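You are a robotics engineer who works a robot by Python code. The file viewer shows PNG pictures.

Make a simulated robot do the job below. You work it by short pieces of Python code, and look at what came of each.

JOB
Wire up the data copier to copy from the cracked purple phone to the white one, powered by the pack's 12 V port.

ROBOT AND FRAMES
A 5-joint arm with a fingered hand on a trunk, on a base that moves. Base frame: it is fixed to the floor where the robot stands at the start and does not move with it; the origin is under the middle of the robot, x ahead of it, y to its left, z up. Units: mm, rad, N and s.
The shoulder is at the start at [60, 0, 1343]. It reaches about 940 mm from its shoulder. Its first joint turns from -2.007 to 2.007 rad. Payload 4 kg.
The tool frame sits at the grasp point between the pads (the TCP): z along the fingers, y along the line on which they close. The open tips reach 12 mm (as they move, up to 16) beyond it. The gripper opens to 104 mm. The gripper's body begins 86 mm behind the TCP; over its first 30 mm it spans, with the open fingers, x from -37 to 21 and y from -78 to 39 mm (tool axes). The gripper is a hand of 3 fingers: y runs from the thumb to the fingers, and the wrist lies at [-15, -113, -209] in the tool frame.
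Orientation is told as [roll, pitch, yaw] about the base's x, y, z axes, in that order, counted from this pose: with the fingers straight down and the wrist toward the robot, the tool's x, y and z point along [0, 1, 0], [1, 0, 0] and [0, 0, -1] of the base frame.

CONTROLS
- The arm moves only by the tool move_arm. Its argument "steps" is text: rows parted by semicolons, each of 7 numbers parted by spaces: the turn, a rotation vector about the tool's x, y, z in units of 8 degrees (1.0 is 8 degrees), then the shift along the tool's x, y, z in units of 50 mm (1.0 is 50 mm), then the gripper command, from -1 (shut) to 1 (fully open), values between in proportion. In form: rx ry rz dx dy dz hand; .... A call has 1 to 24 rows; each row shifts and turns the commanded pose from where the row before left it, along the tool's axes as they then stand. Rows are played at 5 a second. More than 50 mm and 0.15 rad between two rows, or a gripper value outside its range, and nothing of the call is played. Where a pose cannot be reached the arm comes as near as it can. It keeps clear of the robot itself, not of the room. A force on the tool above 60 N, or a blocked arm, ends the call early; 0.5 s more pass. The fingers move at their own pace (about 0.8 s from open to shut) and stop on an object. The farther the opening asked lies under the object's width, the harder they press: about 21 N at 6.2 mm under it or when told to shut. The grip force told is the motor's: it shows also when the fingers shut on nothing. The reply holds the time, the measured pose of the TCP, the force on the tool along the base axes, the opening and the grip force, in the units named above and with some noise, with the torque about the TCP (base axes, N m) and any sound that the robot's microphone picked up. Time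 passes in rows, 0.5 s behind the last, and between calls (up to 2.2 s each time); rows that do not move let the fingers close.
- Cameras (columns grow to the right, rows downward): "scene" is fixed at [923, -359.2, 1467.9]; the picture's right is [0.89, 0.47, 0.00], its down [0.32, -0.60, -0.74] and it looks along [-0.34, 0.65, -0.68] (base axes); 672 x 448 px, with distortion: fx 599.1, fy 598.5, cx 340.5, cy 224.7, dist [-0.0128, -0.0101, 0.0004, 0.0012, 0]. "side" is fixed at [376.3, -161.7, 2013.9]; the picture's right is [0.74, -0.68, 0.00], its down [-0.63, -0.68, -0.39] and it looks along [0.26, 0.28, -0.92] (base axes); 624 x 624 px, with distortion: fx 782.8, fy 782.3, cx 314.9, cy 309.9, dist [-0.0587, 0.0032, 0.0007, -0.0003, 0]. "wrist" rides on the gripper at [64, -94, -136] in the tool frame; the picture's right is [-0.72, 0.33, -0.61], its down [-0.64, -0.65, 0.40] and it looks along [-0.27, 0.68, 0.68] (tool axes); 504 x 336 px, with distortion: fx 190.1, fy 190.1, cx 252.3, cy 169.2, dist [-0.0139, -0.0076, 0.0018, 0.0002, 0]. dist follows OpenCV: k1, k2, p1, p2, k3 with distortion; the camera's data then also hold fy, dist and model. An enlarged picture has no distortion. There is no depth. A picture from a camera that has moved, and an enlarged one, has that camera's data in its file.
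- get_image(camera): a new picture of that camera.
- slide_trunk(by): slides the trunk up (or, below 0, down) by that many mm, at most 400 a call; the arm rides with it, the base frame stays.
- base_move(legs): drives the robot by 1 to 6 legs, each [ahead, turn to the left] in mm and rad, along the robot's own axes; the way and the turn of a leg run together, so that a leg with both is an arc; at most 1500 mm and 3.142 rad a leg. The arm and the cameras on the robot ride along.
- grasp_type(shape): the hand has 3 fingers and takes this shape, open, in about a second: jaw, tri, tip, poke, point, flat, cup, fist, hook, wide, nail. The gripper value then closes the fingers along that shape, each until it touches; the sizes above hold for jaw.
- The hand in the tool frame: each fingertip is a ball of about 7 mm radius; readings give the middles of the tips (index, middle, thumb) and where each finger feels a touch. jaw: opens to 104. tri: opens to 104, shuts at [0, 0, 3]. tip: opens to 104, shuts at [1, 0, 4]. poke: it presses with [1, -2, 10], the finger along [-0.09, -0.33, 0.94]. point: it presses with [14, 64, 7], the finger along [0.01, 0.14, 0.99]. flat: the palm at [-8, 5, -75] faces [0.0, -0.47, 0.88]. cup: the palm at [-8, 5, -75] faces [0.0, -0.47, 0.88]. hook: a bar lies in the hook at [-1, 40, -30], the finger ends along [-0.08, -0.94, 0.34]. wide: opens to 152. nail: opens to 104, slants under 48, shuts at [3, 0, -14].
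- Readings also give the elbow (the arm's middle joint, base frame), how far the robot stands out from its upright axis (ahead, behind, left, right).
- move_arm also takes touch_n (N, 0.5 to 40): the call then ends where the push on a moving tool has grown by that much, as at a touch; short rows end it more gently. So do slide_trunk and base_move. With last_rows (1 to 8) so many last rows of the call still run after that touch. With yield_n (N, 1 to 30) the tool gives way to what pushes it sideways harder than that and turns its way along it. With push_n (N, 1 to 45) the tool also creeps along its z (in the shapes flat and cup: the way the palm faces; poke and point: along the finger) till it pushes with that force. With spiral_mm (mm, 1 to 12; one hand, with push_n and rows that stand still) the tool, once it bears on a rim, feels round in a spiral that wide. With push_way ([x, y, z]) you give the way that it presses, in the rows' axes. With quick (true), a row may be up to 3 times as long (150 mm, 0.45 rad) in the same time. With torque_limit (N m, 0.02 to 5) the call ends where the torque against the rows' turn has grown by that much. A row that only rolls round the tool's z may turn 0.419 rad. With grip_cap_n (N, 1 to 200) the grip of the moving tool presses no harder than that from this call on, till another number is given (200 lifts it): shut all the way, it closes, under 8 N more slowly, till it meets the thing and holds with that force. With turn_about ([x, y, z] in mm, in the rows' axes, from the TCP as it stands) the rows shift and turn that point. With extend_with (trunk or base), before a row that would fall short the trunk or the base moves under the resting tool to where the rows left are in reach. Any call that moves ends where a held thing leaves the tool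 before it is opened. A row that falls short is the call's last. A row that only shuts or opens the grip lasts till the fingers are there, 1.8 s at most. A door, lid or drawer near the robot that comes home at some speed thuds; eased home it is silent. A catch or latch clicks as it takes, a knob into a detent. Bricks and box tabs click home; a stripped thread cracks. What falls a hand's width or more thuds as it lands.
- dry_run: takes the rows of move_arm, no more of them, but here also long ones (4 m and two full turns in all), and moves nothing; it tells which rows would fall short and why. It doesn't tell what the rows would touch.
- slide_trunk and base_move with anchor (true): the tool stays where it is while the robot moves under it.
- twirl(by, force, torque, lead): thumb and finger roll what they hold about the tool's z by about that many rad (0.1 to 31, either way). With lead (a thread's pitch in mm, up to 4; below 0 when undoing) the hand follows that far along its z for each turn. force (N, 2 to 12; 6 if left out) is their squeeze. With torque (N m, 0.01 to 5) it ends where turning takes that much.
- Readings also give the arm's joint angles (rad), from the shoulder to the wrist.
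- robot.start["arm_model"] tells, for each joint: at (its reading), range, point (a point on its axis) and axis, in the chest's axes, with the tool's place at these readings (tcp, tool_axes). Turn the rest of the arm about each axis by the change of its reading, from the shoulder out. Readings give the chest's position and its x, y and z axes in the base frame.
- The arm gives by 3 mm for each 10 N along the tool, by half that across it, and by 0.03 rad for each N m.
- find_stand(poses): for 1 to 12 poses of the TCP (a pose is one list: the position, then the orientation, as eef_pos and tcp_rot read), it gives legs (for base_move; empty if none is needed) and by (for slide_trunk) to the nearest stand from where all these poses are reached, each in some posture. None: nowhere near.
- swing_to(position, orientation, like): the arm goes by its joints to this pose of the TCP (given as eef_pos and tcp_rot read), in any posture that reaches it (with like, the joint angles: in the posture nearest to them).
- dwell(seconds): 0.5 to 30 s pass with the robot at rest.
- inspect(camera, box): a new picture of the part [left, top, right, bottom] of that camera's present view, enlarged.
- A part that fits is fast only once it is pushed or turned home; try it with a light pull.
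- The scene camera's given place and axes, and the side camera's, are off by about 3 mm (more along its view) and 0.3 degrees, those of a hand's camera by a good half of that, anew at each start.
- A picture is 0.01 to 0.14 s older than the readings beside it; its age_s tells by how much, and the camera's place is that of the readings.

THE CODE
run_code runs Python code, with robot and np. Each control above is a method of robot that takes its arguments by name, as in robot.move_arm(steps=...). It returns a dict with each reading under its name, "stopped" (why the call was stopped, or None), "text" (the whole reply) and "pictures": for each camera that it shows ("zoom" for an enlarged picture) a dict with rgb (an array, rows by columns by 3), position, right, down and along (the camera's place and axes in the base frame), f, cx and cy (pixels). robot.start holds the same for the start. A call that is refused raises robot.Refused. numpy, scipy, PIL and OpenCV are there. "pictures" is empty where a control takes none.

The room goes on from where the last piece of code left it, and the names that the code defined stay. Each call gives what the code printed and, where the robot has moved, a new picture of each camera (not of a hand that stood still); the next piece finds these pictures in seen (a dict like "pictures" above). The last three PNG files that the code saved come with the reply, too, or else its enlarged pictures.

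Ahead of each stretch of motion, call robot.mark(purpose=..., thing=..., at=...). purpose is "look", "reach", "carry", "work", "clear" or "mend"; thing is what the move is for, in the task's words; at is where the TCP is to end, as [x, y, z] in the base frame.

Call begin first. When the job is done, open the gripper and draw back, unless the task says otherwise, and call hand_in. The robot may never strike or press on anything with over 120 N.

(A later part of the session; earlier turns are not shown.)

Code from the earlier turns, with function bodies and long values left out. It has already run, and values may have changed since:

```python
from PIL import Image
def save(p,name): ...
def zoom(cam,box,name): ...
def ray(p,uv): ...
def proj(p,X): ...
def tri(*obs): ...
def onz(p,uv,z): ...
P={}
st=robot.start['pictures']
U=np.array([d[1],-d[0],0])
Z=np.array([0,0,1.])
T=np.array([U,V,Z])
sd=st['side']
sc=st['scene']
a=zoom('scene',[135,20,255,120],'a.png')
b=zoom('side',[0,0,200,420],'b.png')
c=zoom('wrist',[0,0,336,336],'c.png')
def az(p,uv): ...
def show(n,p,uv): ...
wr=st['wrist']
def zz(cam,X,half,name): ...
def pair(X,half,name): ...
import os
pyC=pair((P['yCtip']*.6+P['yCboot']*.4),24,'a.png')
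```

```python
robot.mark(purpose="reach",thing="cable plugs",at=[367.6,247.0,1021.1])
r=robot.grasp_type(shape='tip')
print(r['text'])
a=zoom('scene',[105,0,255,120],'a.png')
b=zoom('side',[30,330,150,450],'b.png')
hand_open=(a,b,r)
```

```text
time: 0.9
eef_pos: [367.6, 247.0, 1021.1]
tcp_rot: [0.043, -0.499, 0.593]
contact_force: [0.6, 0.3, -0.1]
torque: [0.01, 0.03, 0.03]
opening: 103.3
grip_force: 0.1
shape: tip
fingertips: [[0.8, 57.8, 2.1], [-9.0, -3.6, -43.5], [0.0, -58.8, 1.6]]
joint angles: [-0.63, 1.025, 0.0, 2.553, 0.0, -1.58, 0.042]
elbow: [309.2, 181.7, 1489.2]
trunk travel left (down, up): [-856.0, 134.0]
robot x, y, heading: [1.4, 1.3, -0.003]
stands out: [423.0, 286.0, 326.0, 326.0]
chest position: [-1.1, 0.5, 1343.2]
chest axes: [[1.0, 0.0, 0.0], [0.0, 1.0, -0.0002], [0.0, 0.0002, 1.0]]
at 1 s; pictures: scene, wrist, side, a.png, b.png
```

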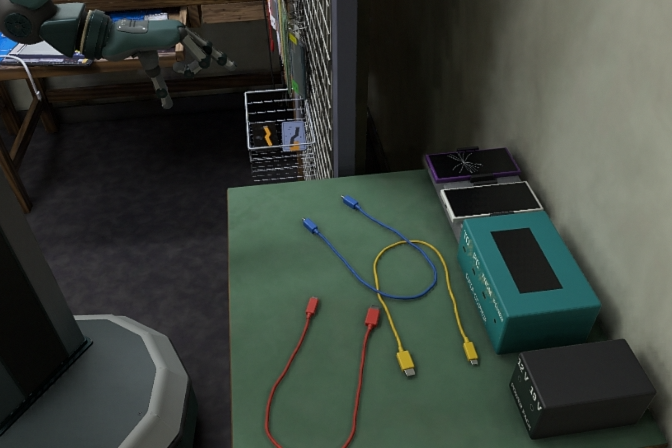

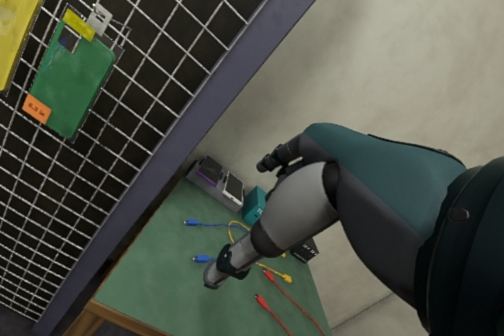

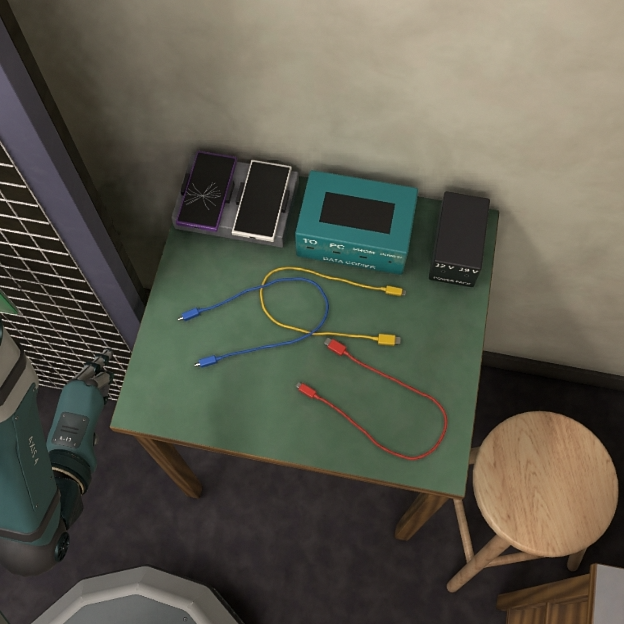

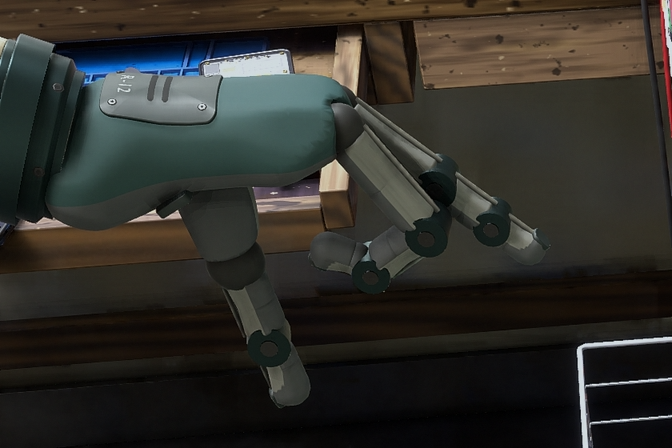

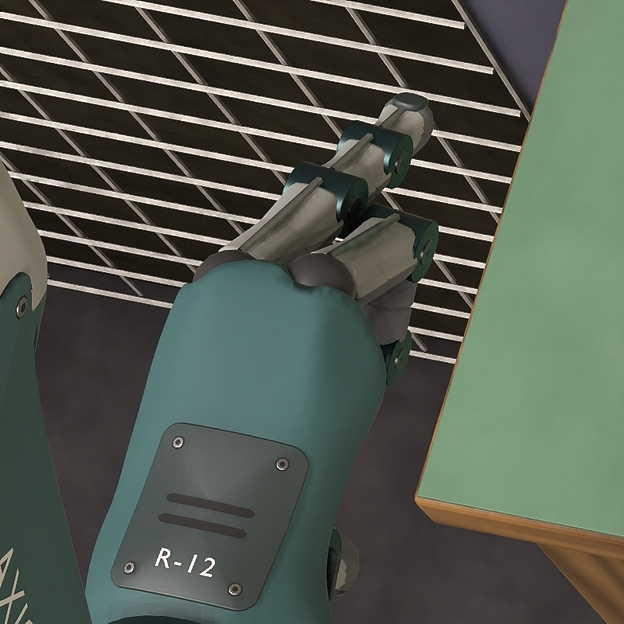

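```python
from scipy.spatial.transform import Rotation as Rot
from scipy.optimize import least_squares
R0=np.array([[0,1,0],[1,0,0],[0,0,-1.]]).T
def Rof(rpy): return Rot.from_euler('xyz',rpy).as_matrix()@R0
def rpyof(R): return Rot.from_matrix(R@R0.T).as_euler('xyz')
Rt=Rof(r['tcp_rot']);pt=np.array(r['eef_pos'])
print(Rt.T)
a,b,_=hand_open
def ontool(p,uv,x):
    o,d=ray(p,uv);o=Rt.T@(o-pt);d=Rt.T@d;return o+d*(x-o[0])/d[0]
for n,uv,x in [('idx tip',(526,245),1),('idx DIP',(490,229),-5),('idx PIP',(436,185),-3),('mid MCP',(340,123),-18),('mid PIP',(425,239),-22),('mid DIP',(372,278),-19),('mid tip',(330,250),-9),('th tip',(289,386),0),('th IP',(268,349),-7),('th MCP',(235,266),0),('palm top',(330,76),0),('flange top',(30,35),-15),('flange bot',(20,220),-15)]:
    print(n,ontool(a,uv,x))
for n,u1,u2 in [('idx tip',(526,245),(408,118)),('mid PIP cap',(425,239),(427,250)),('idx PIP cap',(436,185),(357,205)),('idx DIP cap',(490,229),(402,162)),('mid MCP',(342,123),(320,282))]:
    X,e=tri((a,u1),(b,u2));print(n,Rt.T@(X-pt),e)
am=robot.start['arm_model']
AT=np.array(am['at']);PT=np.array(am['point']);AX=np.array(am['axis']);RG=np.array(am['range']);JI=[0,1,3,5,6]
def fk_chest(q):
    R=np.eye(3);t=np.zeros(3);pts=[]
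    for i in JI:
        pts.append(R@PT[i]+t)
        Ri=Rot.from_rotvec(AX[i]/np.linalg.norm(AX[i])*(q[i]-AT[i])).as_matrix()
        t=R@(PT[i]-Ri@PT[i])+t;R=R@Ri
    Rtool=Rot.from_matrix(np.array(am['tool_axes']).T).as_matrix()
    return R@np.array(am['tcp'])+t,R@Rtool,pts
print(fk_chest(r['joint angles'])[:2])
Rtool=np.array(am['tool_axes']).T
print('roll axis in tool',Rtool.T@AX[6]*1000,'wrist',Rtool.T@(PT[5]-am['tcp']),Rtool.T@(PT[6]-am['tcp']))
print(fk_chest(np.zeros(7)))
for n,uv,z in [('desk foot',(28,211),0),('desk foot2',(50,132),0),('base vtx',(148,563),200),('base vtx',(148,563),120),('base vtx',(148,563),280)]:
    X=onz(sc if 'desk' in n else sd,uv,z);print(n,T@X,np.linalg.norm(X[:2]))
```

```text
[[-0.58  0.82  0.04]
 [ 0.73  0.49  0.48]
 [ 0.37  0.3  -0.88]]
idx tip [ 1.   56.27  0.45]
idx DIP [ -5.    50.66 -15.39]
idx PIP [ -3.    43.86 -40.49]
mid MCP [-18.    34.96 -84.86]
mid PIP [-22.    33.43 -32.64]
mid DIP [-19.     5.25 -28.8 ]
mid tip [ -9.    -4.54 -42.58]
th tip [  0.   -61.18   0.74]
th IP [ -7.   -53.53 -20.32]
th MCP [  0.   -43.08 -52.86]
palm top [  0.    36.99 -94.71]
flange top [ -15.    -35.18 -165.9 ]
flange bot [ -15.    -88.81 -115.26]
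idx tip [-0.57 57.32 -0.26] [0.5, 0.5]
mid PIP cap [-20.75  33.18 -32.09] [0.2, 0.2]
idx PIP cap [ -3.98  43.54 -40.92] [0.63, 0.63]
idx DIP cap [ -5.51  50.35 -15.63] [0.46, 0.46]
mid MCP [-11.52  33.18 -82.12] [0.02, 0.02]
(array([ 368.04,  244.95, -321.92]), array([[-0.57,  0.73,  0.37],
       [ 0.82,  0.49,  0.3 ],
       [ 0.04,  0.48, -0.88]]))
roll axis in tool [  0.04 601.79 798.64] wrist [ -15.16 -113.54 -209.22] [ -15.1   -71.35 -153.29]
(array([ 95.38,  14.78, 929.48]), array([[-0. , -0.8,  0.6],
       [ 1. , -0. , -0. ],
       [ 0. ,  0.6,  0.8]]), [array([ 60. ,  -0.2, -99.9]), array([60.01, -0.2 ,  0.1 ]), array([ 97.44,  -0.25, 339.41]), array([ 60.12,  -0.34, 694.05]), array([ 60.1 ,  -0.29, 764.11])])
desk foot [-372.75  991.21    0.  ] 1058.9830322498456
desk foot2 [-398.66 1525.87    0.  ] 1577.0838836443681
base vtx [282.08  39.95 200.  ] 284.8993033892028
base vtx [285.39  57.29 120.  ] 291.0871303028493
base vtx [278.78  22.6  280.  ] 279.6912740348199
at 1 s; pictures: none, as the robot has not moved
```

```python
a=zoom('side',[380,470,534,624],'a.png')
b=zoom('side',[470,470,624,624],'b.png')
c=zoom('side',[0,400,260,624],'c.png')
for s in (a,b,c): print({a:b for a,b in s.items() if a in('f','cx','cy')}, s['rgb'].shape)
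```

```text
{'f': 3091.2, 'cx': -255.8, 'cy': -634.1} (624, 624, 3)
{'f': 3067.2, 'cx': -610.6, 'cy': -630.4} (624, 624, 3)
{'f': 1837.9, 'cx': 752.9, 'cy': -132.0} (624, 624, 3)
at 1 s; pictures: a.png, b.png, c.png
```

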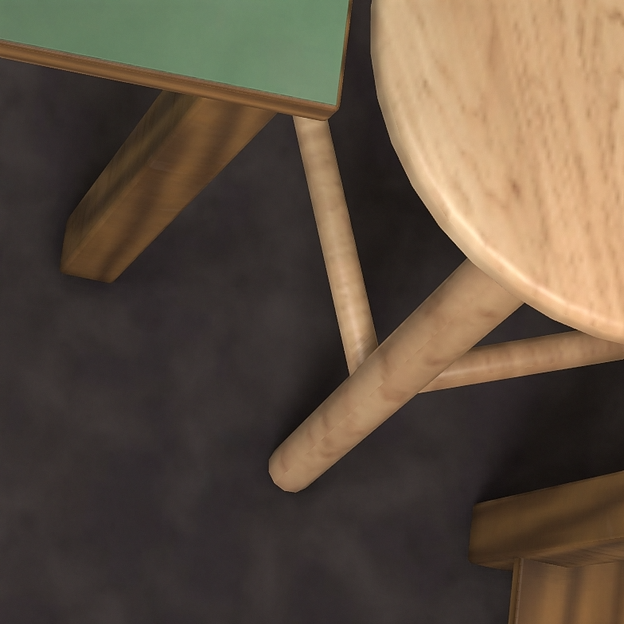

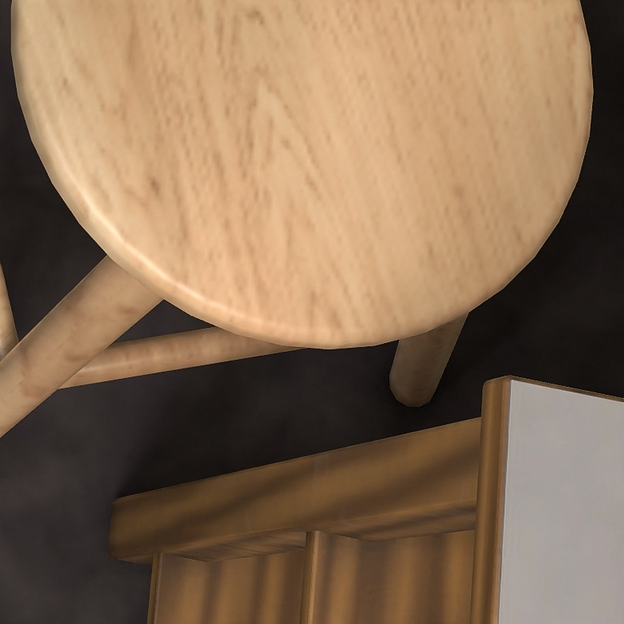

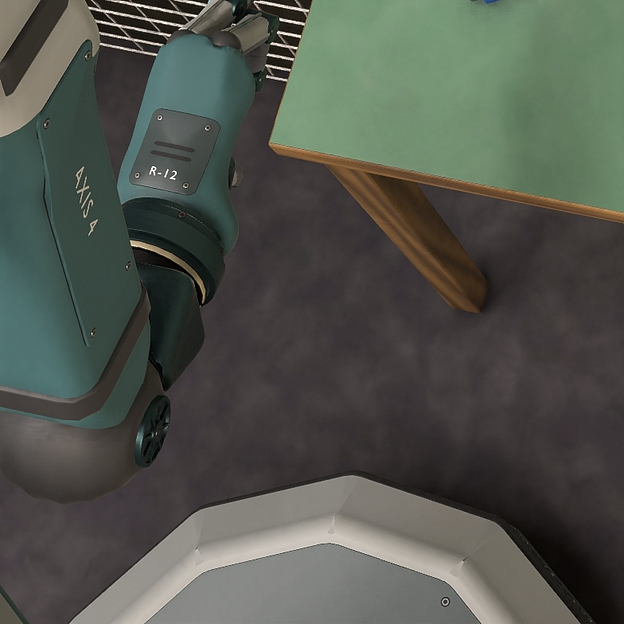

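```python
for n,p,uv,z in [('legR fl',a,(62,272),0),('legR fr',a,(110,282),0),('legR bl',a,(70,218),0),('stool foot',a,(288,474),0),('cab foot far',a,(475,505),0),('cab foot near',a,(470,562),0),
  ('cab top',b,(510,378),750),('cab top',b,(510,378),800),('cab top',b,(510,378),900),('cab top2',b,(498,620),750),('shelf',b,(150,555),100),('shelf',b,(147,620),100),
  ('legL fr',c,(480,312),0),('legL fl',c,(452,307),0),('legL br',c,(488,282),0),
  ('base v1',c,(356,470),200),('base v2',c,(196,510),200),('base v3',c,(505,518),200),('base v4',c,(596,622),200),('base v1',c,(356,470),100),('base v2',c,(196,510),100),('base v3',c,(505,518),100)]:
    X=onz(p,uv,z);print(n,T@X,np.linalg.norm(X[:2]).round(),np.degrees(np.arctan2(X[1],X[0])).round())
for uv in [(313,143),(249,152),(245,92)]:
    o,d=ray(sc,uv);o=T@o;d=T@d
    print([ (o+d*(v-o[1])/d[1]).round() for v in (300,400,500,600)])
# cable lengths
def clen(pp):
    X=np.array([T@onz(sd,uv,780) for uv in pp]);return X,np.linalg.norm(np.diff(X,axis=0),axis=1).sum()
print('yellow',clen([(381,288),(360,286),(335,279),(310,272),(290,268),(272,272),(262,285),(262,305),(272,320),(290,329),(315,334),(345,335),(373,338)]))
print('blue',clen([(204,310),(225,302),(245,292),(265,285),(285,281),(305,279),(320,287),(327,303),(324,322),(312,334),(290,341),(260,349),(240,354),(222,358)])[1])
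print('red',clen([(348,354),(365,366),(395,381),(425,394),(441,406),(446,422),(440,443),(425,455),(410,458),(390,452),(372,440),(355,421),(335,405),(319,398)])[1])
```

```text
legR fl [ 466.93 -506.74    0.  ] 689.0 -11.0
legR fr [ 466.66 -537.26    0.  ] 712.0 -13.0
legR bl [ 500.56 -506.73    0.  ] 712.0 -9.0
stool foot [ 374.79 -661.09    0.  ] 760.0 -24.0
cab foot far [ 378.75 -775.63    0.  ] 863.0 -28.0
cab foot near [ 345.66 -775.91    0.  ] 849.0 -30.0
cab top [ 389.23 -766.34  750.  ] 860.0 -27.0
cab top [ 382.02 -750.    800.  ] 842.0 -27.0
cab top [ 367.61 -717.32  900.  ] 806.0 -26.0
cab top2 [ 299.6  -766.36  750.  ] 823.0 -32.0
shelf [ 344.02 -777.96  100.  ] 851.0 -30.0
shelf [ 308.65 -779.62  100.  ] 838.0 -32.0
legL fr [469.88  -2.64   0.  ] 470.0 36.0
legL fl [469.29  28.36   0.  ] 470.0 40.0
legL br [502.66  -3.27   0.  ] 503.0 36.0
base v1 [279.5   41.02 200.  ] 282.0 45.0
base v2 [216.73 177.97 200.  ] 280.0 76.0
base v3 [ 264.69 -106.91  200.  ] 285.0 14.0
base v4 [ 193.33 -210.12  200.  ] 286.0 -11.0
base v1 [283.49  62.76 100.  ] 290.0 49.0
base v2 [217.27 207.26 100.  ] 300.0 80.0
base v3 [267.87 -93.32 100.  ] 284.0 17.0
[array([639., 300., 674.]), array([648., 400., 605.]), array([658., 500., 535.]), array([668., 600., 465.])]
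[array([492., 300., 665.]), array([488., 400., 594.]), array([485., 500., 524.]), array([481., 600., 453.])]
[array([499., 300., 819.]), array([496., 400., 762.]), array([493., 500., 705.]), array([491., 600., 648.])]
yellow (array([[ 776.9 , -359.61,  780.  ],
       [ 773.73, -323.27,  780.  ],
       [ 778.65, -278.35,  780.  ],
       [ 783.61, -233.09,  780.  ],
       [ 784.57, -197.26,  780.  ],
       [ 771.02, -167.98,  780.  ],
       [ 743.34, -156.23,  780.  ],
       [ 706.51, -164.37,  780.  ],
       [ 682.64, -187.05,  780.  ],
       [ 672.37, -220.42,  780.  ],
       [ 671.51, -263.67,  780.  ],
       [ 679.35, -313.69,  780.  ],
       [ 682.98, -360.96,  780.  ]]), np.float64(472.22896456473603))
blue 468.0619237485299
red 474.5537322407179
at 1 s; pictures: none, as the robot has not moved
```

```python
def Rz(a): return Rot.from_rotvec([0,0,a]).as_matrix()
def Ry(a): return Rot.from_rotvec([0,a,0]).as_matrix()
rad=np.radians;deg=np.degrees
A0=np.arctan2(U[1],U[0])
RT0=np.array([[0,-0.79864,0.60179],[1,0,0],[0,0.60179,0.79864]]);RT0=Rot.from_matrix(RT0).as_matrix()
WT=np.array([-15.1,-113.5,-209.2])
class S: pass
def upd(r):
    S.r=r;S.p=T@np.array(r['eef_pos']);S.R=T@Rof(r['tcp_rot']);S.q=np.array(r['joint angles'])
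    S.c=T@np.array(r['chest position']);ax=T@np.array(r['chest axes'][0]);S.h=np.arctan2(ax[1],ax[0])
    S.sh=S.c+60*np.array([np.cos(S.h),np.sin(S.h),0]);S.tips=np.array(r['fingertips'])
    return r
def rep(r):
    upd(r)
    print('t',r['time'],'stop',r['stopped'],'| p',S.p,'F',T@np.array(r['contact_force']),'open',r['opening'],'grip',r['grip_force'],'tips',r['fingertips'][0],r['fingertips'][2])
    print('   base',S.c,deg(S.h).round(2),'q',S.q, {k:v for k,v in r.items() if k not in robot.start})
    return r
def pose(p,e,q7,sh=None):
    sh=S.sh if sh is None else sh
    Rl=Ry(e)@Rz(q7)@RT0;w=Rl@WT
    d=np.array(p[:2])-sh[:2];rho=np.arctan2(d[1],d[0])+np.arcsin(w[1]/np.linalg.norm(d))
    return Rz(rho)@Rl,rho
def eq7(R,p,sh=None):
    sh=S.sh if sh is None else sh
    W=p+R@WT;rho=np.arctan2(W[1]-sh[1],W[0]-sh[0])
    M=Rz(-rho)@R@RT0.T
    e=np.arctan2(M[0,2],M[2,2])%(2*np.pi);N=Ry(-e)@M
    return e,np.arctan2(N[1,0],N[0,0])
def solve(p,Rd,sh=None,W=np.eye(3)):
    x0=eq7(Rd,np.array(p,float),sh)
    f=lambda x:W@Rot.from_matrix(pose(p,*x,sh)[0]@Rd.T).as_rotvec()
    x=least_squares(f,x0).x;R,rho=pose(p,*x,sh)
    return x,R,deg(Rot.from_matrix(R@Rd.T).as_rotvec())
def joints(p,x,sh=None,h=None):
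    sh=S.sh if sh is None else sh;h=S.h if h is None else h
    R,rho=pose(p,*x,sh);W=p+R@WT;d=W-sh;rr=np.hypot(d[0],d[1]);D=np.hypot(rr,d[2])
    l1=np.hypot(37.44,339.3);l2=np.hypot(37.32,354.64);o1=np.arctan2(37.44,339.3);o2=np.arctan2(37.32,354.64)
    c=(D*D-l1*l1-l2*l2)/(2*l1*l2);b=np.arccos(np.clip(c,-1,1))
    a1=np.arctan2(rr,d[2])-np.arctan2(l2*np.sin(b),l1+l2*np.cos(b))
    q2=a1-o1;q4=b+o1+o2
    return dict(q=np.array([(h-rho+np.pi)%(2*np.pi)-np.pi,q2,q4,x[0]-q2-q4,x[1]]),D=round(D),rho=round(deg(rho),1),W=W.round())
def grip_R(alpha,theta,s):
    p=np.array([np.cos(rad(alpha)),np.sin(rad(alpha)),0]);y=s*np.cross(Z,p);z=np.sin(rad(theta))*p-np.cos(rad(theta))*Z
    return np.array([np.cross(y,z),y,z]).T
def shoulder(u,v,h,z=1083): return np.array([u+60*np.cos(rad(h)),v+60*np.sin(rad(h)),z])
upd(r)
x=eq7(S.R,S.p);print(x,joints(S.p,x),S.q, deg(Rot.from_matrix(pose(S.p,*x)[0]@S.R.T).as_rotvec()))
def test(n,p,al,th,s,stand):
    sh=shoulder(*stand);p=np.array(p,float);x,R,err=solve(p,grip_R(al,th,s),sh);print(n,'err',err,joints(p,x,sh,rad(stand[2])))
test('yC',[762,-382,787],-80,55,1,(135,205,-130))
test('yC',[762,-382,787],-82,55,1,(150,225,-130))
test('purple',[795,-28,828],0,55,1,(125,-462,-50))
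test('rA',[657,-301,787],68,40,-1,(125,-462,-50))
test('rC',[573,-268,787],68,45,-1,(125,-462,-50))
test('b1',[665,-48,787],125,5,-1,(125,-462,-50))
test('b2',[589,-96,787],118,14,-1,(125,-462,-50))
test('yA',[686,-385,787],-84,0,1,(125,-462,-50))
```

```text
(np.float64(1.9961329544369846), np.float64(0.042480707314263344)) {'q': array([-0.63,  1.03,  2.55, -1.58,  0.04]), 'D': 274, 'rho': np.float64(-0.2), 'W': array([ 242.,  -35., 1150.])} [-0.63  1.02  0.    2.55  0.   -1.58  0.04] [ 0.05 -0.    0.04]
yC err [ 0.02 -0.02  0.05] {'q': array([-1.62,  1.48,  0.66, -0.09, -1.17]), 'D': 681, 'rho': np.float64(-37.3), 'W': array([ 622., -242.,  919.])}
yC err [ 0.13 -0.1   0.3 ] {'q': array([-1.59,  1.48,  0.64, -0.08, -1.17]), 'D': 682, 'rho': np.float64(-39.0), 'W': array([ 626., -238.,  919.])}
purple err [-1.13 -0.92 -2.64] {'q': array([-1.56,  1.14,  1.24, -0.33, -1.2 ]), 'D': 608, 'rho': np.float64(39.2), 'W': array([ 625., -131.,  960.])}
rA err [0.13 0.04 0.17] {'q': array([-1.2 ,  0.83,  2.2 , -0.8 ,  0.95]), 'D': 381, 'rho': np.float64(18.7), 'W': array([ 497., -395.,  937.])}
rC err [1.94 0.94 3.1 ] {'q': array([-1.32,  0.85,  2.39, -1.07,  1.07]), 'D': 323, 'rho': np.float64(25.8), 'W': array([ 417., -386.,  923.])}
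b1 err [-0.27 -0.23 -0.26] {'q': array([-1.59,  0.99,  1.44,  0.06,  0.13]), 'D': 571, 'rho': np.float64(40.9), 'W': array([ 590., -139.,  994.])}
b2 err [-1.58 -1.41 -1.62] {'q': array([-1.6 ,  0.82,  1.86, -0.22,  0.33]), 'D': 475, 'rho': np.float64(41.6), 'W': array([ 511., -199.,  987.])}
yA err [2.59 0.52 1.84] {'q': array([-1.07,  0.73,  2.02, -0.26,  0.08]), 'D': 431, 'rho': np.float64(11.3), 'W': array([ 578., -425.,  996.])}
at 1 s; pictures: none, as the robot has not moved
```

```python
def sim_legs(st0,legs,n=30):
    u,v,h=st0;out=[(u,v,h)]
    for a,t in legs:
        for i in range(n):
            u+=a/n*np.cos(h+t/n/2);v+=a/n*np.sin(h+t/n/2);h+=t/n;out.append((u,v,h))
    return np.array(out)
OBS=[((470,28),0),((470,-3),0),((467,-507),0),((467,-537),0),((375,-661),14),((651,48),0)]+[((u,-776),0) for u in range(-400,390,20)]
def clear(path):
    best=(1e9,None)
    for u,v,h in path:
        for (ou,ov),rr in OBS:
            d=Rz(-h)[:2,:2]@np.array([ou-u,ov-v])
            c=min(np.linalg.norm(d)-292,np.hypot(max(abs(d[0])-100,0),max(abs(d[1])-326,0)))-rr
            if c<best[0]: best=(round(c),(ou,ov),(round(u),round(v)))
    return best
def wrap(a): return (a+np.pi)%(2*np.pi)-np.pi
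def turn_arc(goal,back=False):
    d=np.array(goal[:2])-S.c[:2];ch=np.arctan2(d[1],d[0])+(np.pi if back else 0)
    half=wrap(rad(goal[2])-ch);h1=rad(goal[2])-2*half
    L=np.linalg.norm(d)*(half/np.sin(half) if abs(half)>1e-6 else 1)
    return [[0,float(wrap(h1-S.h))],[float(-L if back else L),float(2*half)]]
def W2B(p): return [float(round(x,1)) for x in T.T@np.array(p,float)]
legs=turn_arc((180,250,-135),True);path=sim_legs((*S.c[:2],S.h),legs);print(legs,path[-1],clear(path))
test('yC',[762,-382,787],-85,55,1,(180,250,-135))
robot.mark(purpose="reach",thing="yellow cable's small plug",at=W2B([762,-382,785]))
r=rep(robot.base_move(legs=legs));print(r['text'])
```

```text
[[0, -1.4056850833482186], [-308.82882611323487, -0.315632573854737]] [180.   250.    -2.36] (36, (470, 28), (180, 250))
yC err [ 0.26 -0.23  0.62] {'q': array([-1.63,  1.48,  0.65, -0.08, -1.17]), 'D': 682, 'rho': np.float64(-41.6), 'W': array([ 633., -232.,  920.])}
t 6.5 stop None | p [  89.47 -189.12 1020.7 ] F [ 0.47 -0.72 -0.3 ] open 104.1 grip 0.0 tips [-0.1, 57.6, 2.3] [-0.3, -59.8, 2.7]
   base [ 179.18  244.09 1343.2 ] -135.4 q [-0.63  1.03  0.    2.55  0.   -1.58  0.04] {}
time: 6.5
eef_pos: [184.2, -99.2, 1020.7]
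tcp_rot: [0.043, -0.498, -1.136]
contact_force: [0.8, -0.3, -0.3]
torque: [-0.01, 0.01, 0.02]
opening: 104.1
grip_force: 0.0
shape: tip
fingertips: [[-0.1, 57.6, 2.3], [-8.9, -4.1, -47.1], [-0.3, -59.8, 2.7]]
joint angles: [-0.63, 1.026, 0.0, 2.553, 0.0, -1.581, 0.042]
elbow: [133.4, -31.2, 1489.6]
trunk travel left (down, up): [-856.0, 134.0]
robot x, y, heading: [0.4, 307.1, -1.725]
stands out: [424.0, 286.0, 326.0, 326.0]
chest position: [-0.5, 302.8, 1343.2]
chest axes: [[-0.1569, -0.9876, -0.001], [0.9876, -0.1569, -0.0002], [0.0001, -0.0011, 1.0]]
at 7 s; pictures: scene, wrist, side
```

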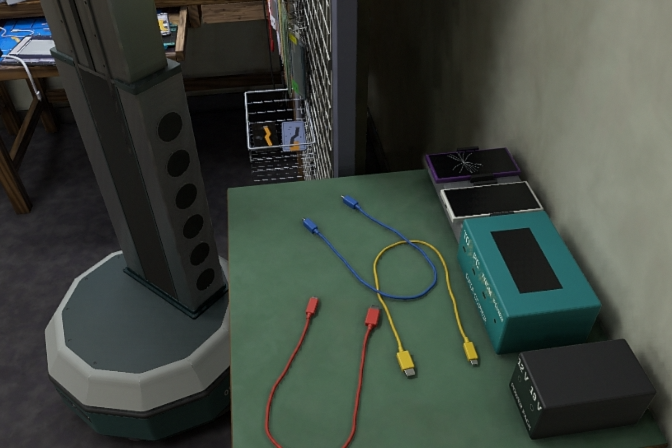

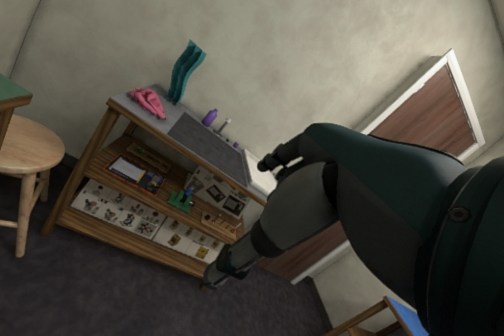

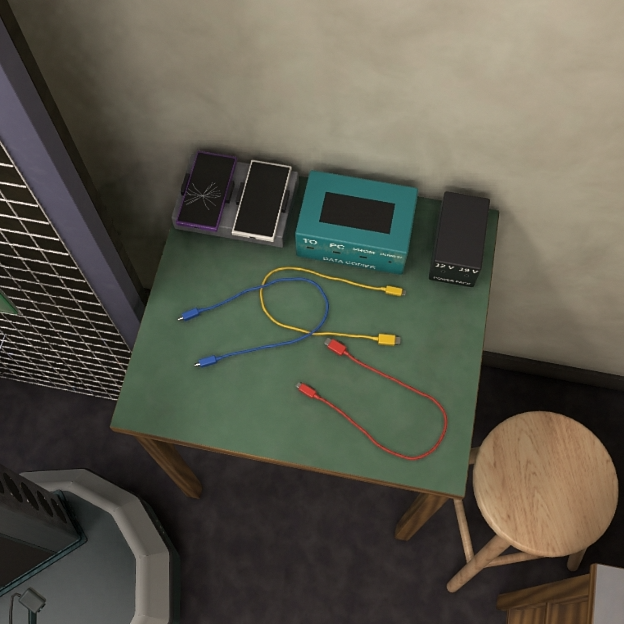

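```python
from scipy.interpolate import PchipInterpolator
S.g=1.0
def gval(mm): return float(np.clip(mm/52.-1,-1,1))
def rows_from(poses,gs,p0=None,R0_=None):
    p=S.p if p0 is None else p0;R=S.R if R0_ is None else R0_;out=[]
    for (pn,Rn),g in zip(poses,gs):
        rv=Rot.from_matrix(R.T@Rn).as_rotvec()/rad(8);d=R.T@(pn-p)/50
        out.append(' '.join('%.4f'%x for x in (*rv,*d,g)));p,R=pn,Rn
    return '; '.join(out)
def plan(wps,vmax=36,wmax=0.11,nmin=2):
    """wps: list of (p,(e,q7)); returns list of (p,R) poses that the arm can take"""
    K=np.array([[*S.p,*eq7(S.R,S.p)]]+[[*p,*x] for p,x in wps],float)
    dl=np.array([max(np.linalg.norm(b[:3]-a[:3])/vmax,np.linalg.norm(b[3:]-a[3:])/wmax,1e-3) for a,b in zip(K[:-1],K[1:])])
    s=np.r_[0,np.cumsum(dl)];f=PchipInterpolator(s,K)
    ss=np.linspace(0,s[-1],200);KK=f(ss);PR=[(k[:3],pose(k[:3],*k[3:])[0]) for k in KK]
    c=np.r_[0,np.cumsum([max(np.linalg.norm(b[0]-a[0])/vmax,Rot.from_matrix(a[1].T@b[1]).magnitude()/wmax,1e-6) for a,b in zip(PR[:-1],PR[1:])])]
    n=max(nmin,int(np.ceil(c[-1]+1.5)))
    if n>24: n=max(24,int(np.ceil(c[-1]*0.8+1.5)))
    w=np.minimum(1,np.minimum(np.arange(n)+.8,np.arange(n)[::-1]+.6)/2.);w=np.cumsum(w)/w.sum()
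    KK=f(np.interp(w*c[-1],c,ss))
    return [(k[:3],pose(k[:3],*k[3:])[0]) for k in KK],KK
def check(KK):
    J=[joints(k[:3],k[3:]) for k in KK];Q=np.array([j['q'] for j in J])
    bad=(Q<RG[JI,0]).any(0)|(Q>RG[JI,1]).any(0)
    print('rows',len(KK),'qmin',Q.min(0),'qmax',Q.max(0),'Dmax',max(j['D'] for j in J),'BAD' if bad.any() else 'ok')
    return not bad.any()
def go(wps,opening=None,vmax=36,wmax=0.11,nmin=2,dry=False,gspan=(0,0.6),**kw):
    poses,KK=plan(wps,vmax,wmax,nmin);ok=check(KK)
    g1=S.g if opening is None else gval(opening);n=len(poses)
    gs=S.g+(g1-S.g)*np.clip(((np.arange(n)+1)/n-gspan[0])/(gspan[1]-gspan[0]),0,1)
    if dry: print(robot.dry_run(steps=rows_from(poses[:24],gs[:24]))['text']);return KK
    assert ok
    for i in range(0,n,24):
        r=robot.move_arm(steps=rows_from(poses[i:i+24],gs[i:i+24]),**kw);upd(r)
        if r['stopped']: break
    S.g=g1;rep(r);print('   miss',S.p-poses[-1][0],deg(Rot.from_matrix(S.R@poses[-1][1].T).as_rotvec()));return r
def at(p,Rd,sh=None):
    p=np.array(p,float);x,R,err=solve(p,Rd,sh);print('   lean off',err);return (p,x)
w=at([735,-378,1140],grip_R(-85,55,1))
go([w],50,dry=True);
go([w],50)
r=rep(robot.slide_trunk(by=-295))
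```

```text
lean off [ 0.04 -0.04  0.09]
rows 22 qmin [-1.63  0.77  1.03 -1.57 -1.17] qmax [-0.66  1.15  2.55 -0.14  0.02] Dmax 640 ok
would fall short: row 4, 5, 6, 8 (row 4: the arm would meet the robot's body; short by 11.0 mm and 0.035 rad; another posture of the arm reaches the last pose; with extend_with the robot looks for a place from which the rows are in reach)
fingertips at the last pose, as now bent (base frame): [[860.0, 170.0, 1140.0], [791.0, 155.0, 1175.0], [772.0, 92.0, 1140.0]]
rows 22 qmin [-1.63  0.77  1.03 -1.57 -1.17] qmax [-0.66  1.15  2.55 -0.14  0.02] Dmax 640 ok
t 7.9 stop None | p [ 168.61 -211.51 1036.6 ] F [0.  0.  0.7] open 5.9 grip 0.1 tips [1.3, 23.3, 7.4] [0.8, -24.2, 6.2]
   base [ 178.74  244.67 1343.1 ] -135.42 q [-0.84  0.93  0.    2.54  0.   -1.47 -0.11] {'out of reach, approached as far as the arm can': "row 4 (row 4: the arm would meet the robot's body; short by 12.0 mm and 0.052 rad)", "joints allow a turn about the tool's z of": [0.0, 0.0]}
   miss [-566.39  166.49 -103.4 ] [ 22.43 -53.4  -67.89]
t 12.2 stop None | p [ 168.89 -210.97  743.  ] F [ 0.03 -0.64  0.9 ] open 87.4 grip 0.1 tips [0.2, 52.1, 4.1] [0.3, -51.5, 3.2]
   base [ 179.49  245.86 1046.3 ] -135.41 q [-0.84  0.92  0.    2.54  0.   -1.46 -0.11] {}
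at 12 s; pictures: scene, wrist, side
```

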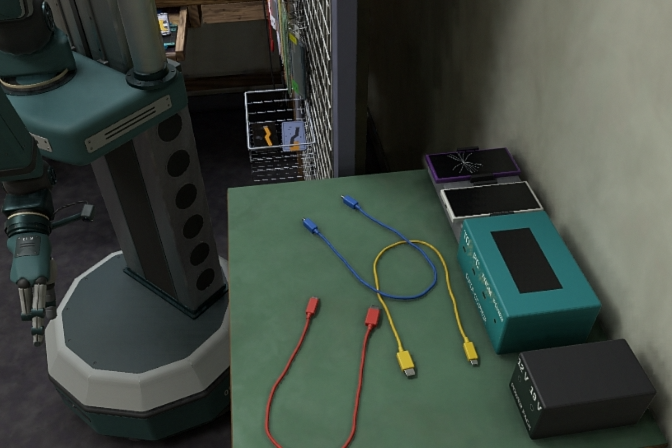

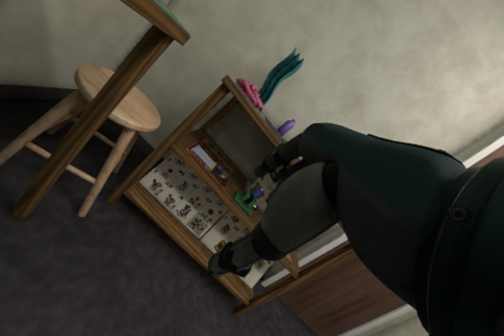

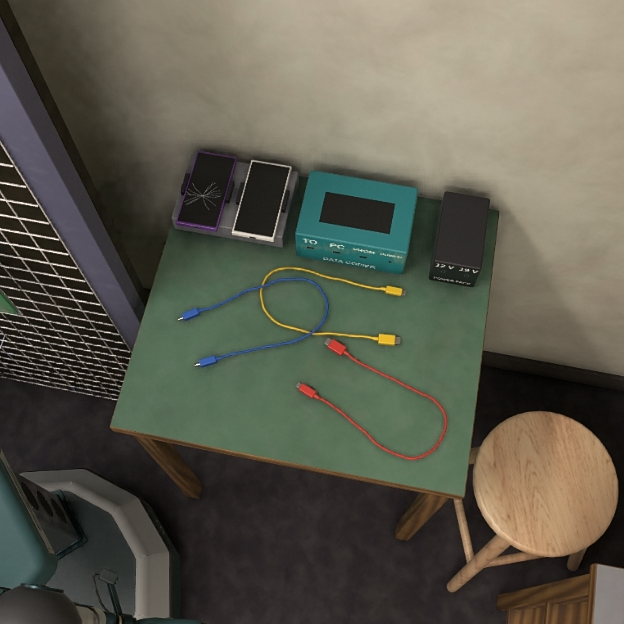

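```python
print(r['text'])
def go(wps,opening=None,vmax=36,wmax=0.11,nmin=2,dry=False,hold=0,**kw):
    poses,KK=plan(wps,vmax,wmax,nmin);ok=check(KK)
    poses=poses+[poses[-1]]*hold
    g1=S.g if opening is None else gval(opening);n=len(poses);gs=np.full(n,g1)
    idx=np.unique(np.linspace(0,n-1,min(n,24)).round().astype(int))
    t=robot.dry_run(steps=rows_from([poses[i] for i in idx],gs[idx]))['text']
    if dry: print(t);return KK
    assert ok and 'would fall short' not in t,t
    for i in range(0,n,24):
        r=robot.move_arm(steps=rows_from(poses[i:i+24],gs[i:i+24]),**kw);upd(r)
        if r['stopped']: break
    S.g=g1;rep(r);print('   miss',S.p-poses[-1][0],deg(Rot.from_matrix(S.R@poses[-1][1].T).as_rotvec()))
    assert not any('out of reach' in k for k in r),'fell short'
    return r
w=at([740,-380,835],grip_R(-85,55,1))
print(eq7(S.R,S.p),w)
wps=[((300,-320,860),(1.95,-0.3)),((520,-370,890),(1.98,-0.8)),w]
KK=go(wps,50,dry=True);print(KK)
```

```text
time: 12.2
eef_pos: [261.1, -69.7, 743.0]
tcp_rot: [-0.112, -0.49, -0.787]
contact_force: [0.4, -0.5, 0.9]
torque: [-0.02, -0.03, 0.0]
opening: 87.4
grip_force: 0.1
shape: tip
fingertips: [[0.2, 52.1, 4.1], [-8.3, -3.5, -46.7], [0.3, -51.5, 3.2]]
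joint angles: [-0.845, 0.923, 0.0, 2.541, 0.0, -1.463, -0.108]
elbow: [175.7, 16.6, 1221.0]
trunk travel left (down, up): [-561.0, 429.0]
robot x, y, heading: [0.4, 306.9, -1.725]
stands out: [367.0, 286.0, 367.0, 326.0]
chest position: [-1.3, 304.4, 1046.3]
chest axes: [[-0.1571, -0.9876, 0.0001], [0.9876, -0.1571, -0.0001], [0.0001, 0.0001, 1.0]]
   lean off [ 0.05 -0.04  0.11]
(np.float64(2.00098039408298), np.float64(-0.10881249292856249)) (array([ 740., -380.,  835.]), array([ 2.05, -1.17]))
rows 21 qmin [-1.63  0.56  0.98 -1.42 -1.17] qmax [-0.86  1.19  2.54 -0.13 -0.11] Dmax 647 ok
every row is in reach
fingertips at the last pose, as now bent (base frame): [[862.0, 164.0, 832.0], [796.0, 155.0, 868.0], [784.0, 97.0, 832.0]]
[[ 174.85 -219.17  752.42    2.     -0.11]
 [ 189.35 -237.25  773.23    1.98   -0.13]
 [ 207.34 -256.69  795.5     1.97   -0.15]
 [ 227.61 -275.34  816.45    1.96   -0.18]
 [ 250.59 -292.96  835.37    1.96   -0.22]
 [ 276.82 -309.05  851.11    1.95   -0.26]
 [ 306.7  -322.67  861.85    1.95   -0.31]
 [ 338.52 -333.91  869.51    1.95   -0.38]
 [ 370.91 -343.48  875.86    1.96   -0.45]
 [ 402.96 -351.51  880.97    1.96   -0.53]
 [ 435.32 -358.35  885.04    1.96   -0.61]
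 [ 468.76 -364.09  888.06    1.97   -0.69]
 [ 503.04 -368.48  889.77    1.98   -0.77]
 [ 537.52 -371.31  889.58    1.98   -0.83]
 [ 571.89 -373.7   886.4     1.99   -0.9 ]
 [ 605.91 -375.8   880.43    2.     -0.96]
 [ 639.45 -377.53  872.07    2.01   -1.02]
 [ 672.44 -378.84  861.71    2.02   -1.07]
 [ 704.89 -379.67  849.72    2.03   -1.12]
 [ 730.48 -379.98  839.15    2.04   -1.16]
 [ 740.   -380.    835.      2.05   -1.17]]
at 12 s; pictures: scene, wrist, side
```

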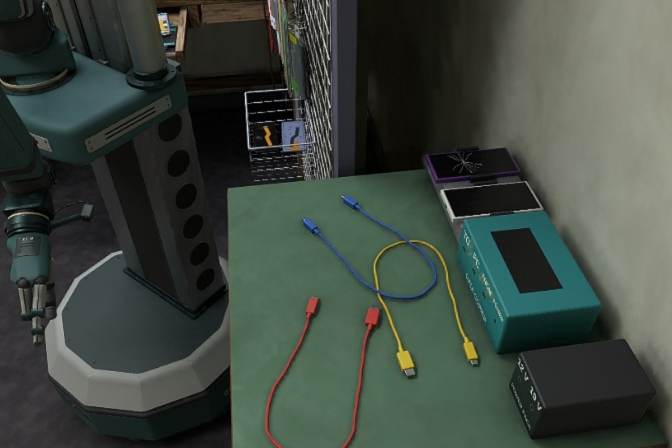

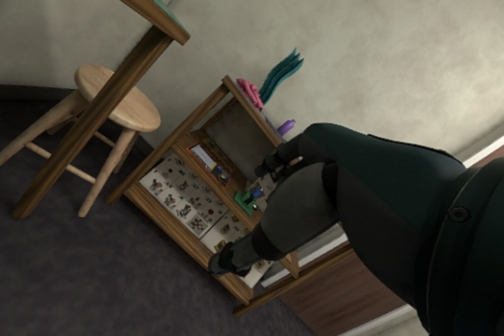

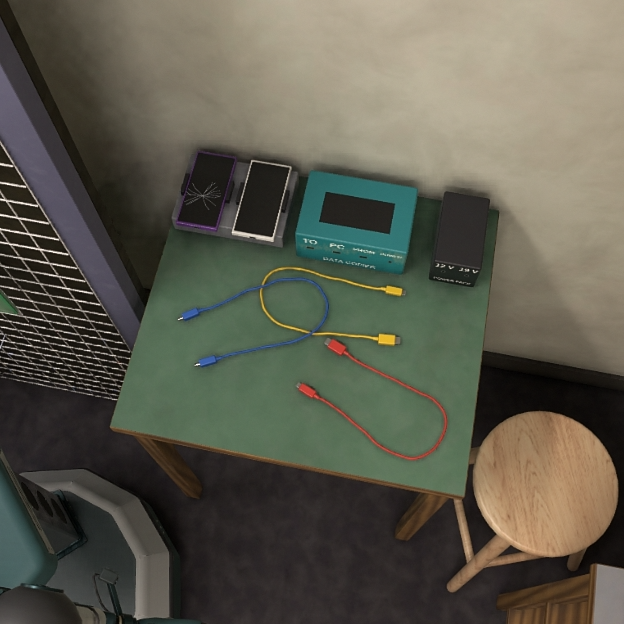

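```python
c=zoom('scene',[0,180,120,260],'c.png')
robot.mark(purpose="reach",thing="yellow cable's small plug",at=W2B([740,-380,835]))
r=go(wps,50)
def zz(cam,X,half):
    p=st[cam];c=proj(p,T.T@np.array(X,float));H,W=p['rgb'].shape[:2];hx=half*W/H
    c[0]=np.clip(c[0],hx,W-hx);c[1]=np.clip(c[1],half,H-half)
    return robot.inspect(camera=cam,box=[int(round(c[0]-hx)),int(round(c[1]-half)),int(round(c[0]+hx)),int(round(c[1]+half))])['pictures']['zoom']
def pair(X,half,name='a.png',h2=None):
    a=zz('side',X,half);b=zz('scene',X,half if h2 is None else h2)
    im=np.zeros((624,624+672,3),np.uint8);im[:,:624]=a['rgb'];im[:448,624:]=b['rgb']
    Image.fromarray(im).save(name);return a,b
h1=pair(S.p+[10,0,-15],45,'a.png');h1s=(S.p.copy(),S.R.copy(),S.tips.copy())
for i in (0,2):
    X=T.T@(S.p+S.R@S.tips[i]);print(proj(h1[0],X),proj(h1[1],X)+[624,0])
```

```text
rows 21 qmin [-1.63  0.56  0.98 -1.42 -1.17] qmax [-0.86  1.19  2.54 -0.13 -0.11] Dmax 647 ok
t 16.9 stop None | p [ 739.28 -380.    834.3 ] F [-0.32  0.24  0.4 ] open 50.4 grip 0.0 tips [0.0, 32.4, 3.9] [0.0, -33.0, 3.7]
   base [ 179.51  245.72 1046.4 ] -135.41 q [-1.63  1.19  0.    0.99  0.   -0.13 -1.17] {"joints allow a turn about the tool's z of": [0.0, 0.0]}
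   miss [-0.72  0.   -0.7 ] [ 0.24 -0.05 -0.12]
[333.96 208.39] [1045.95  185.02]
[315.43 458.47] [812.05 232.05]
at 17 s; pictures: scene, wrist, side, c.png, a.png
```

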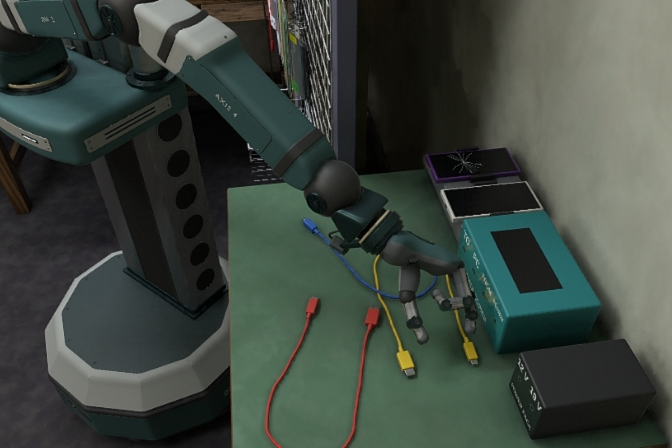

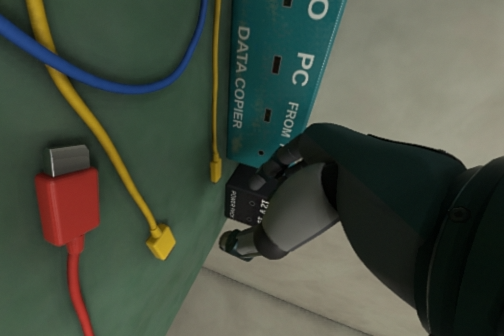

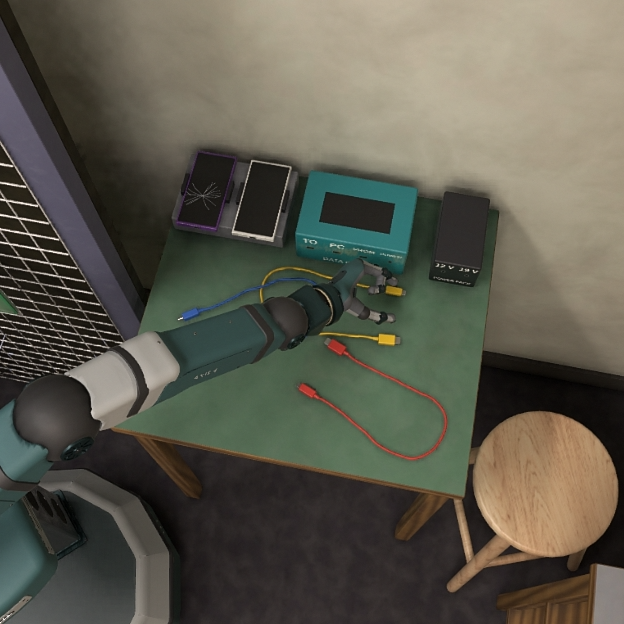

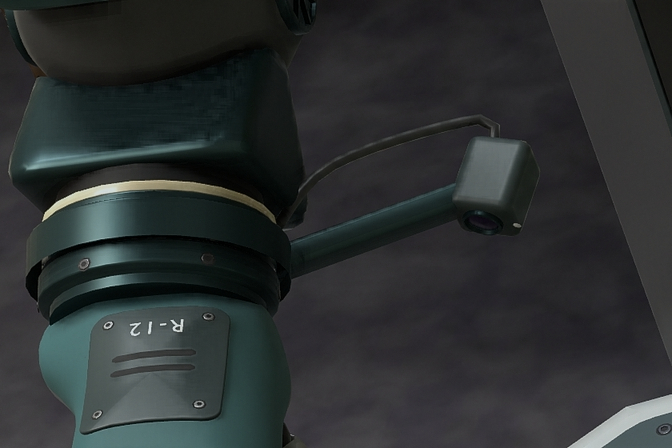

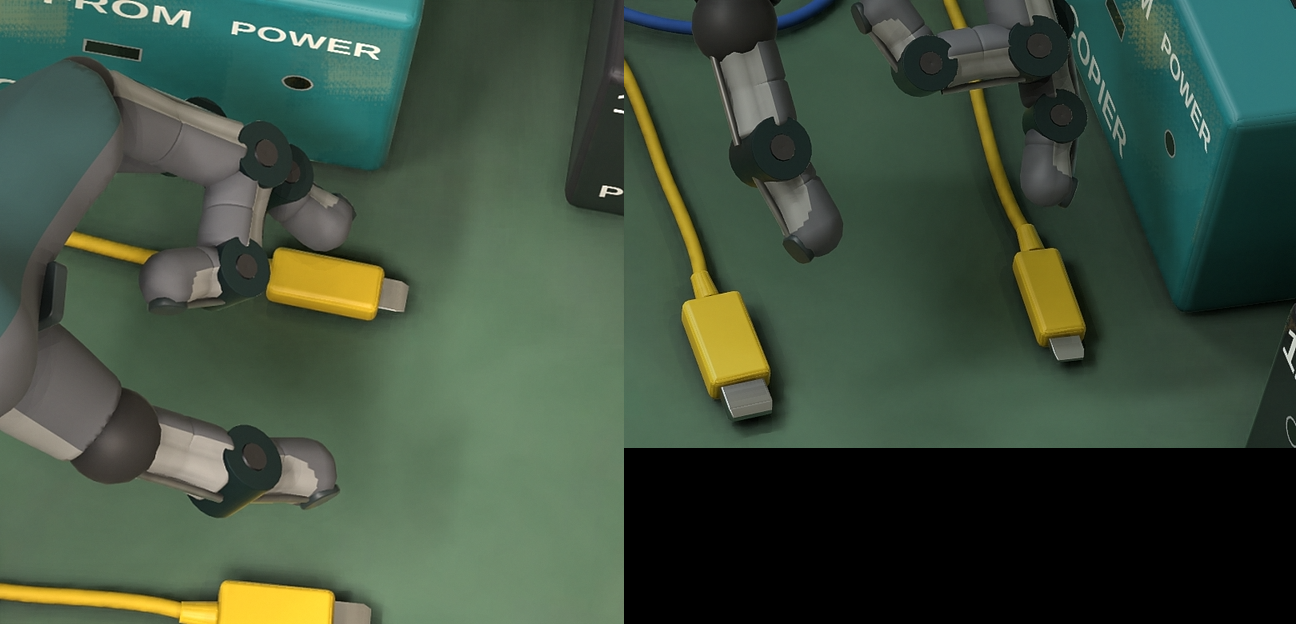

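```python
w1=zoom('wrist',[190,90,325,180],'a.png')
w2=zoom('wrist',[170,170,305,260],'b.png')
w3=zoom('wrist',[210,0,345,90],'c.png')
for w_ in (w1,w2,w3):
    print({a:b for a,b in w_.items() if a in('f','cx','cy','position')})
    print({k:proj(w_,P[k]).round() for k in ['TO','PC','FROM','POWER','12V','19V','yCtip']},[proj(w_,T.T@(S.p+S.R@S.tips[i])).round() for i in (0,2)])
```

```text
{'position': array([653.1, 180.5, 859.7]), 'f': 695.9, 'cx': 232.8, 'cy': 292.1}
{'TO': array([ 364., -382.]), 'PC': array([ 313., -106.]), 'FROM': array([280.,  85.]), 'POWER': array([256., 223.]), '12V': array([224., 409.]), '19V': array([213., 468.]), 'yCtip': array([ 89., 333.])} [array([240., 342.]), array([146., 551.])]
{'position': array([653.1, 180.5, 859.7]), 'f': 697.4, 'cx': 306.8, 'cy': -3.0}
{'TO': array([ 438., -678.]), 'PC': array([ 388., -402.]), 'FROM': array([ 354., -211.]), 'POWER': array([330., -73.]), '12V': array([298., 114.]), '19V': array([287., 173.]), 'yCtip': array([163.,  38.])} [array([314.,  47.]), array([220., 257.])]
{'position': array([653.1, 180.5, 859.7]), 'f': 665.4, 'cx': 160.8, 'cy': 610.4}
{'TO': array([286., -34.]), 'PC': array([238., 230.]), 'FROM': array([206., 412.]), 'POWER': array([183., 544.]), '12V': array([152., 722.]), '19V': array([142., 778.]), 'yCtip': array([ 24., 650.])} [array([168., 658.]), array([ 78., 858.])]
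at 17 s; pictures: a.png, b.png, c.png
```

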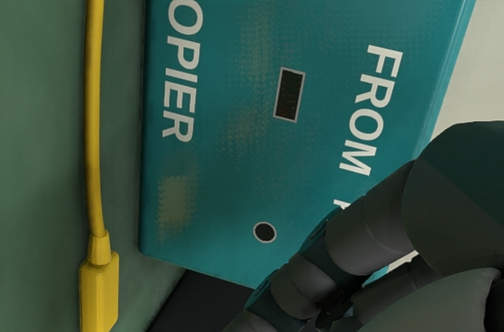

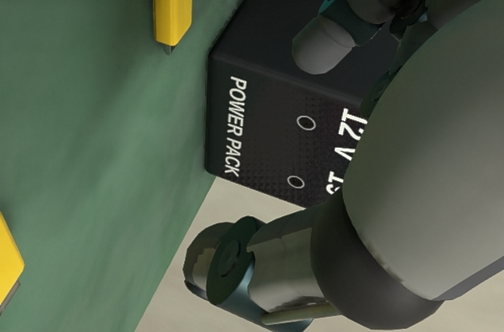

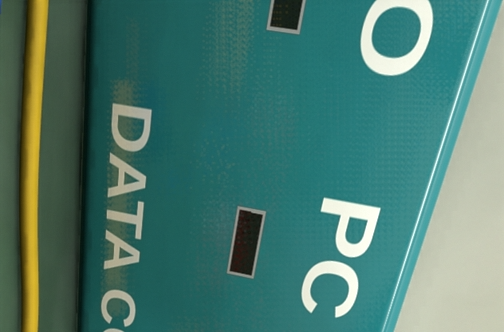

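```python
from PIL import ImageDraw
names=['purple','white','TO','PC','FROM','POWER','12V','19V']
PZ={}
sheet=np.zeros((4*300,4*300,3),np.uint8)
for i,k in enumerate(names):
    for j,cam in enumerate(['side','scene']):
        p=zz(cam,T@P[k],20 if cam=='side' else 18);PZ[k,cam]=p
        H,W=p['rgb'].shape[:2];cr=p['rgb'][H//2-100:H//2+100,W//2-100:W//2+100]
        cr=np.array(Image.fromarray(cr).resize((300,300),Image.BICUBIC))
        r_,c_=(i//4)*2+j,i%4;sheet[r_*300:r_*300+300,c_*300:c_*300+300]=cr
Image.fromarray(sheet).save('a.png')
```

```text
at 17 s; pictures: a.png
```

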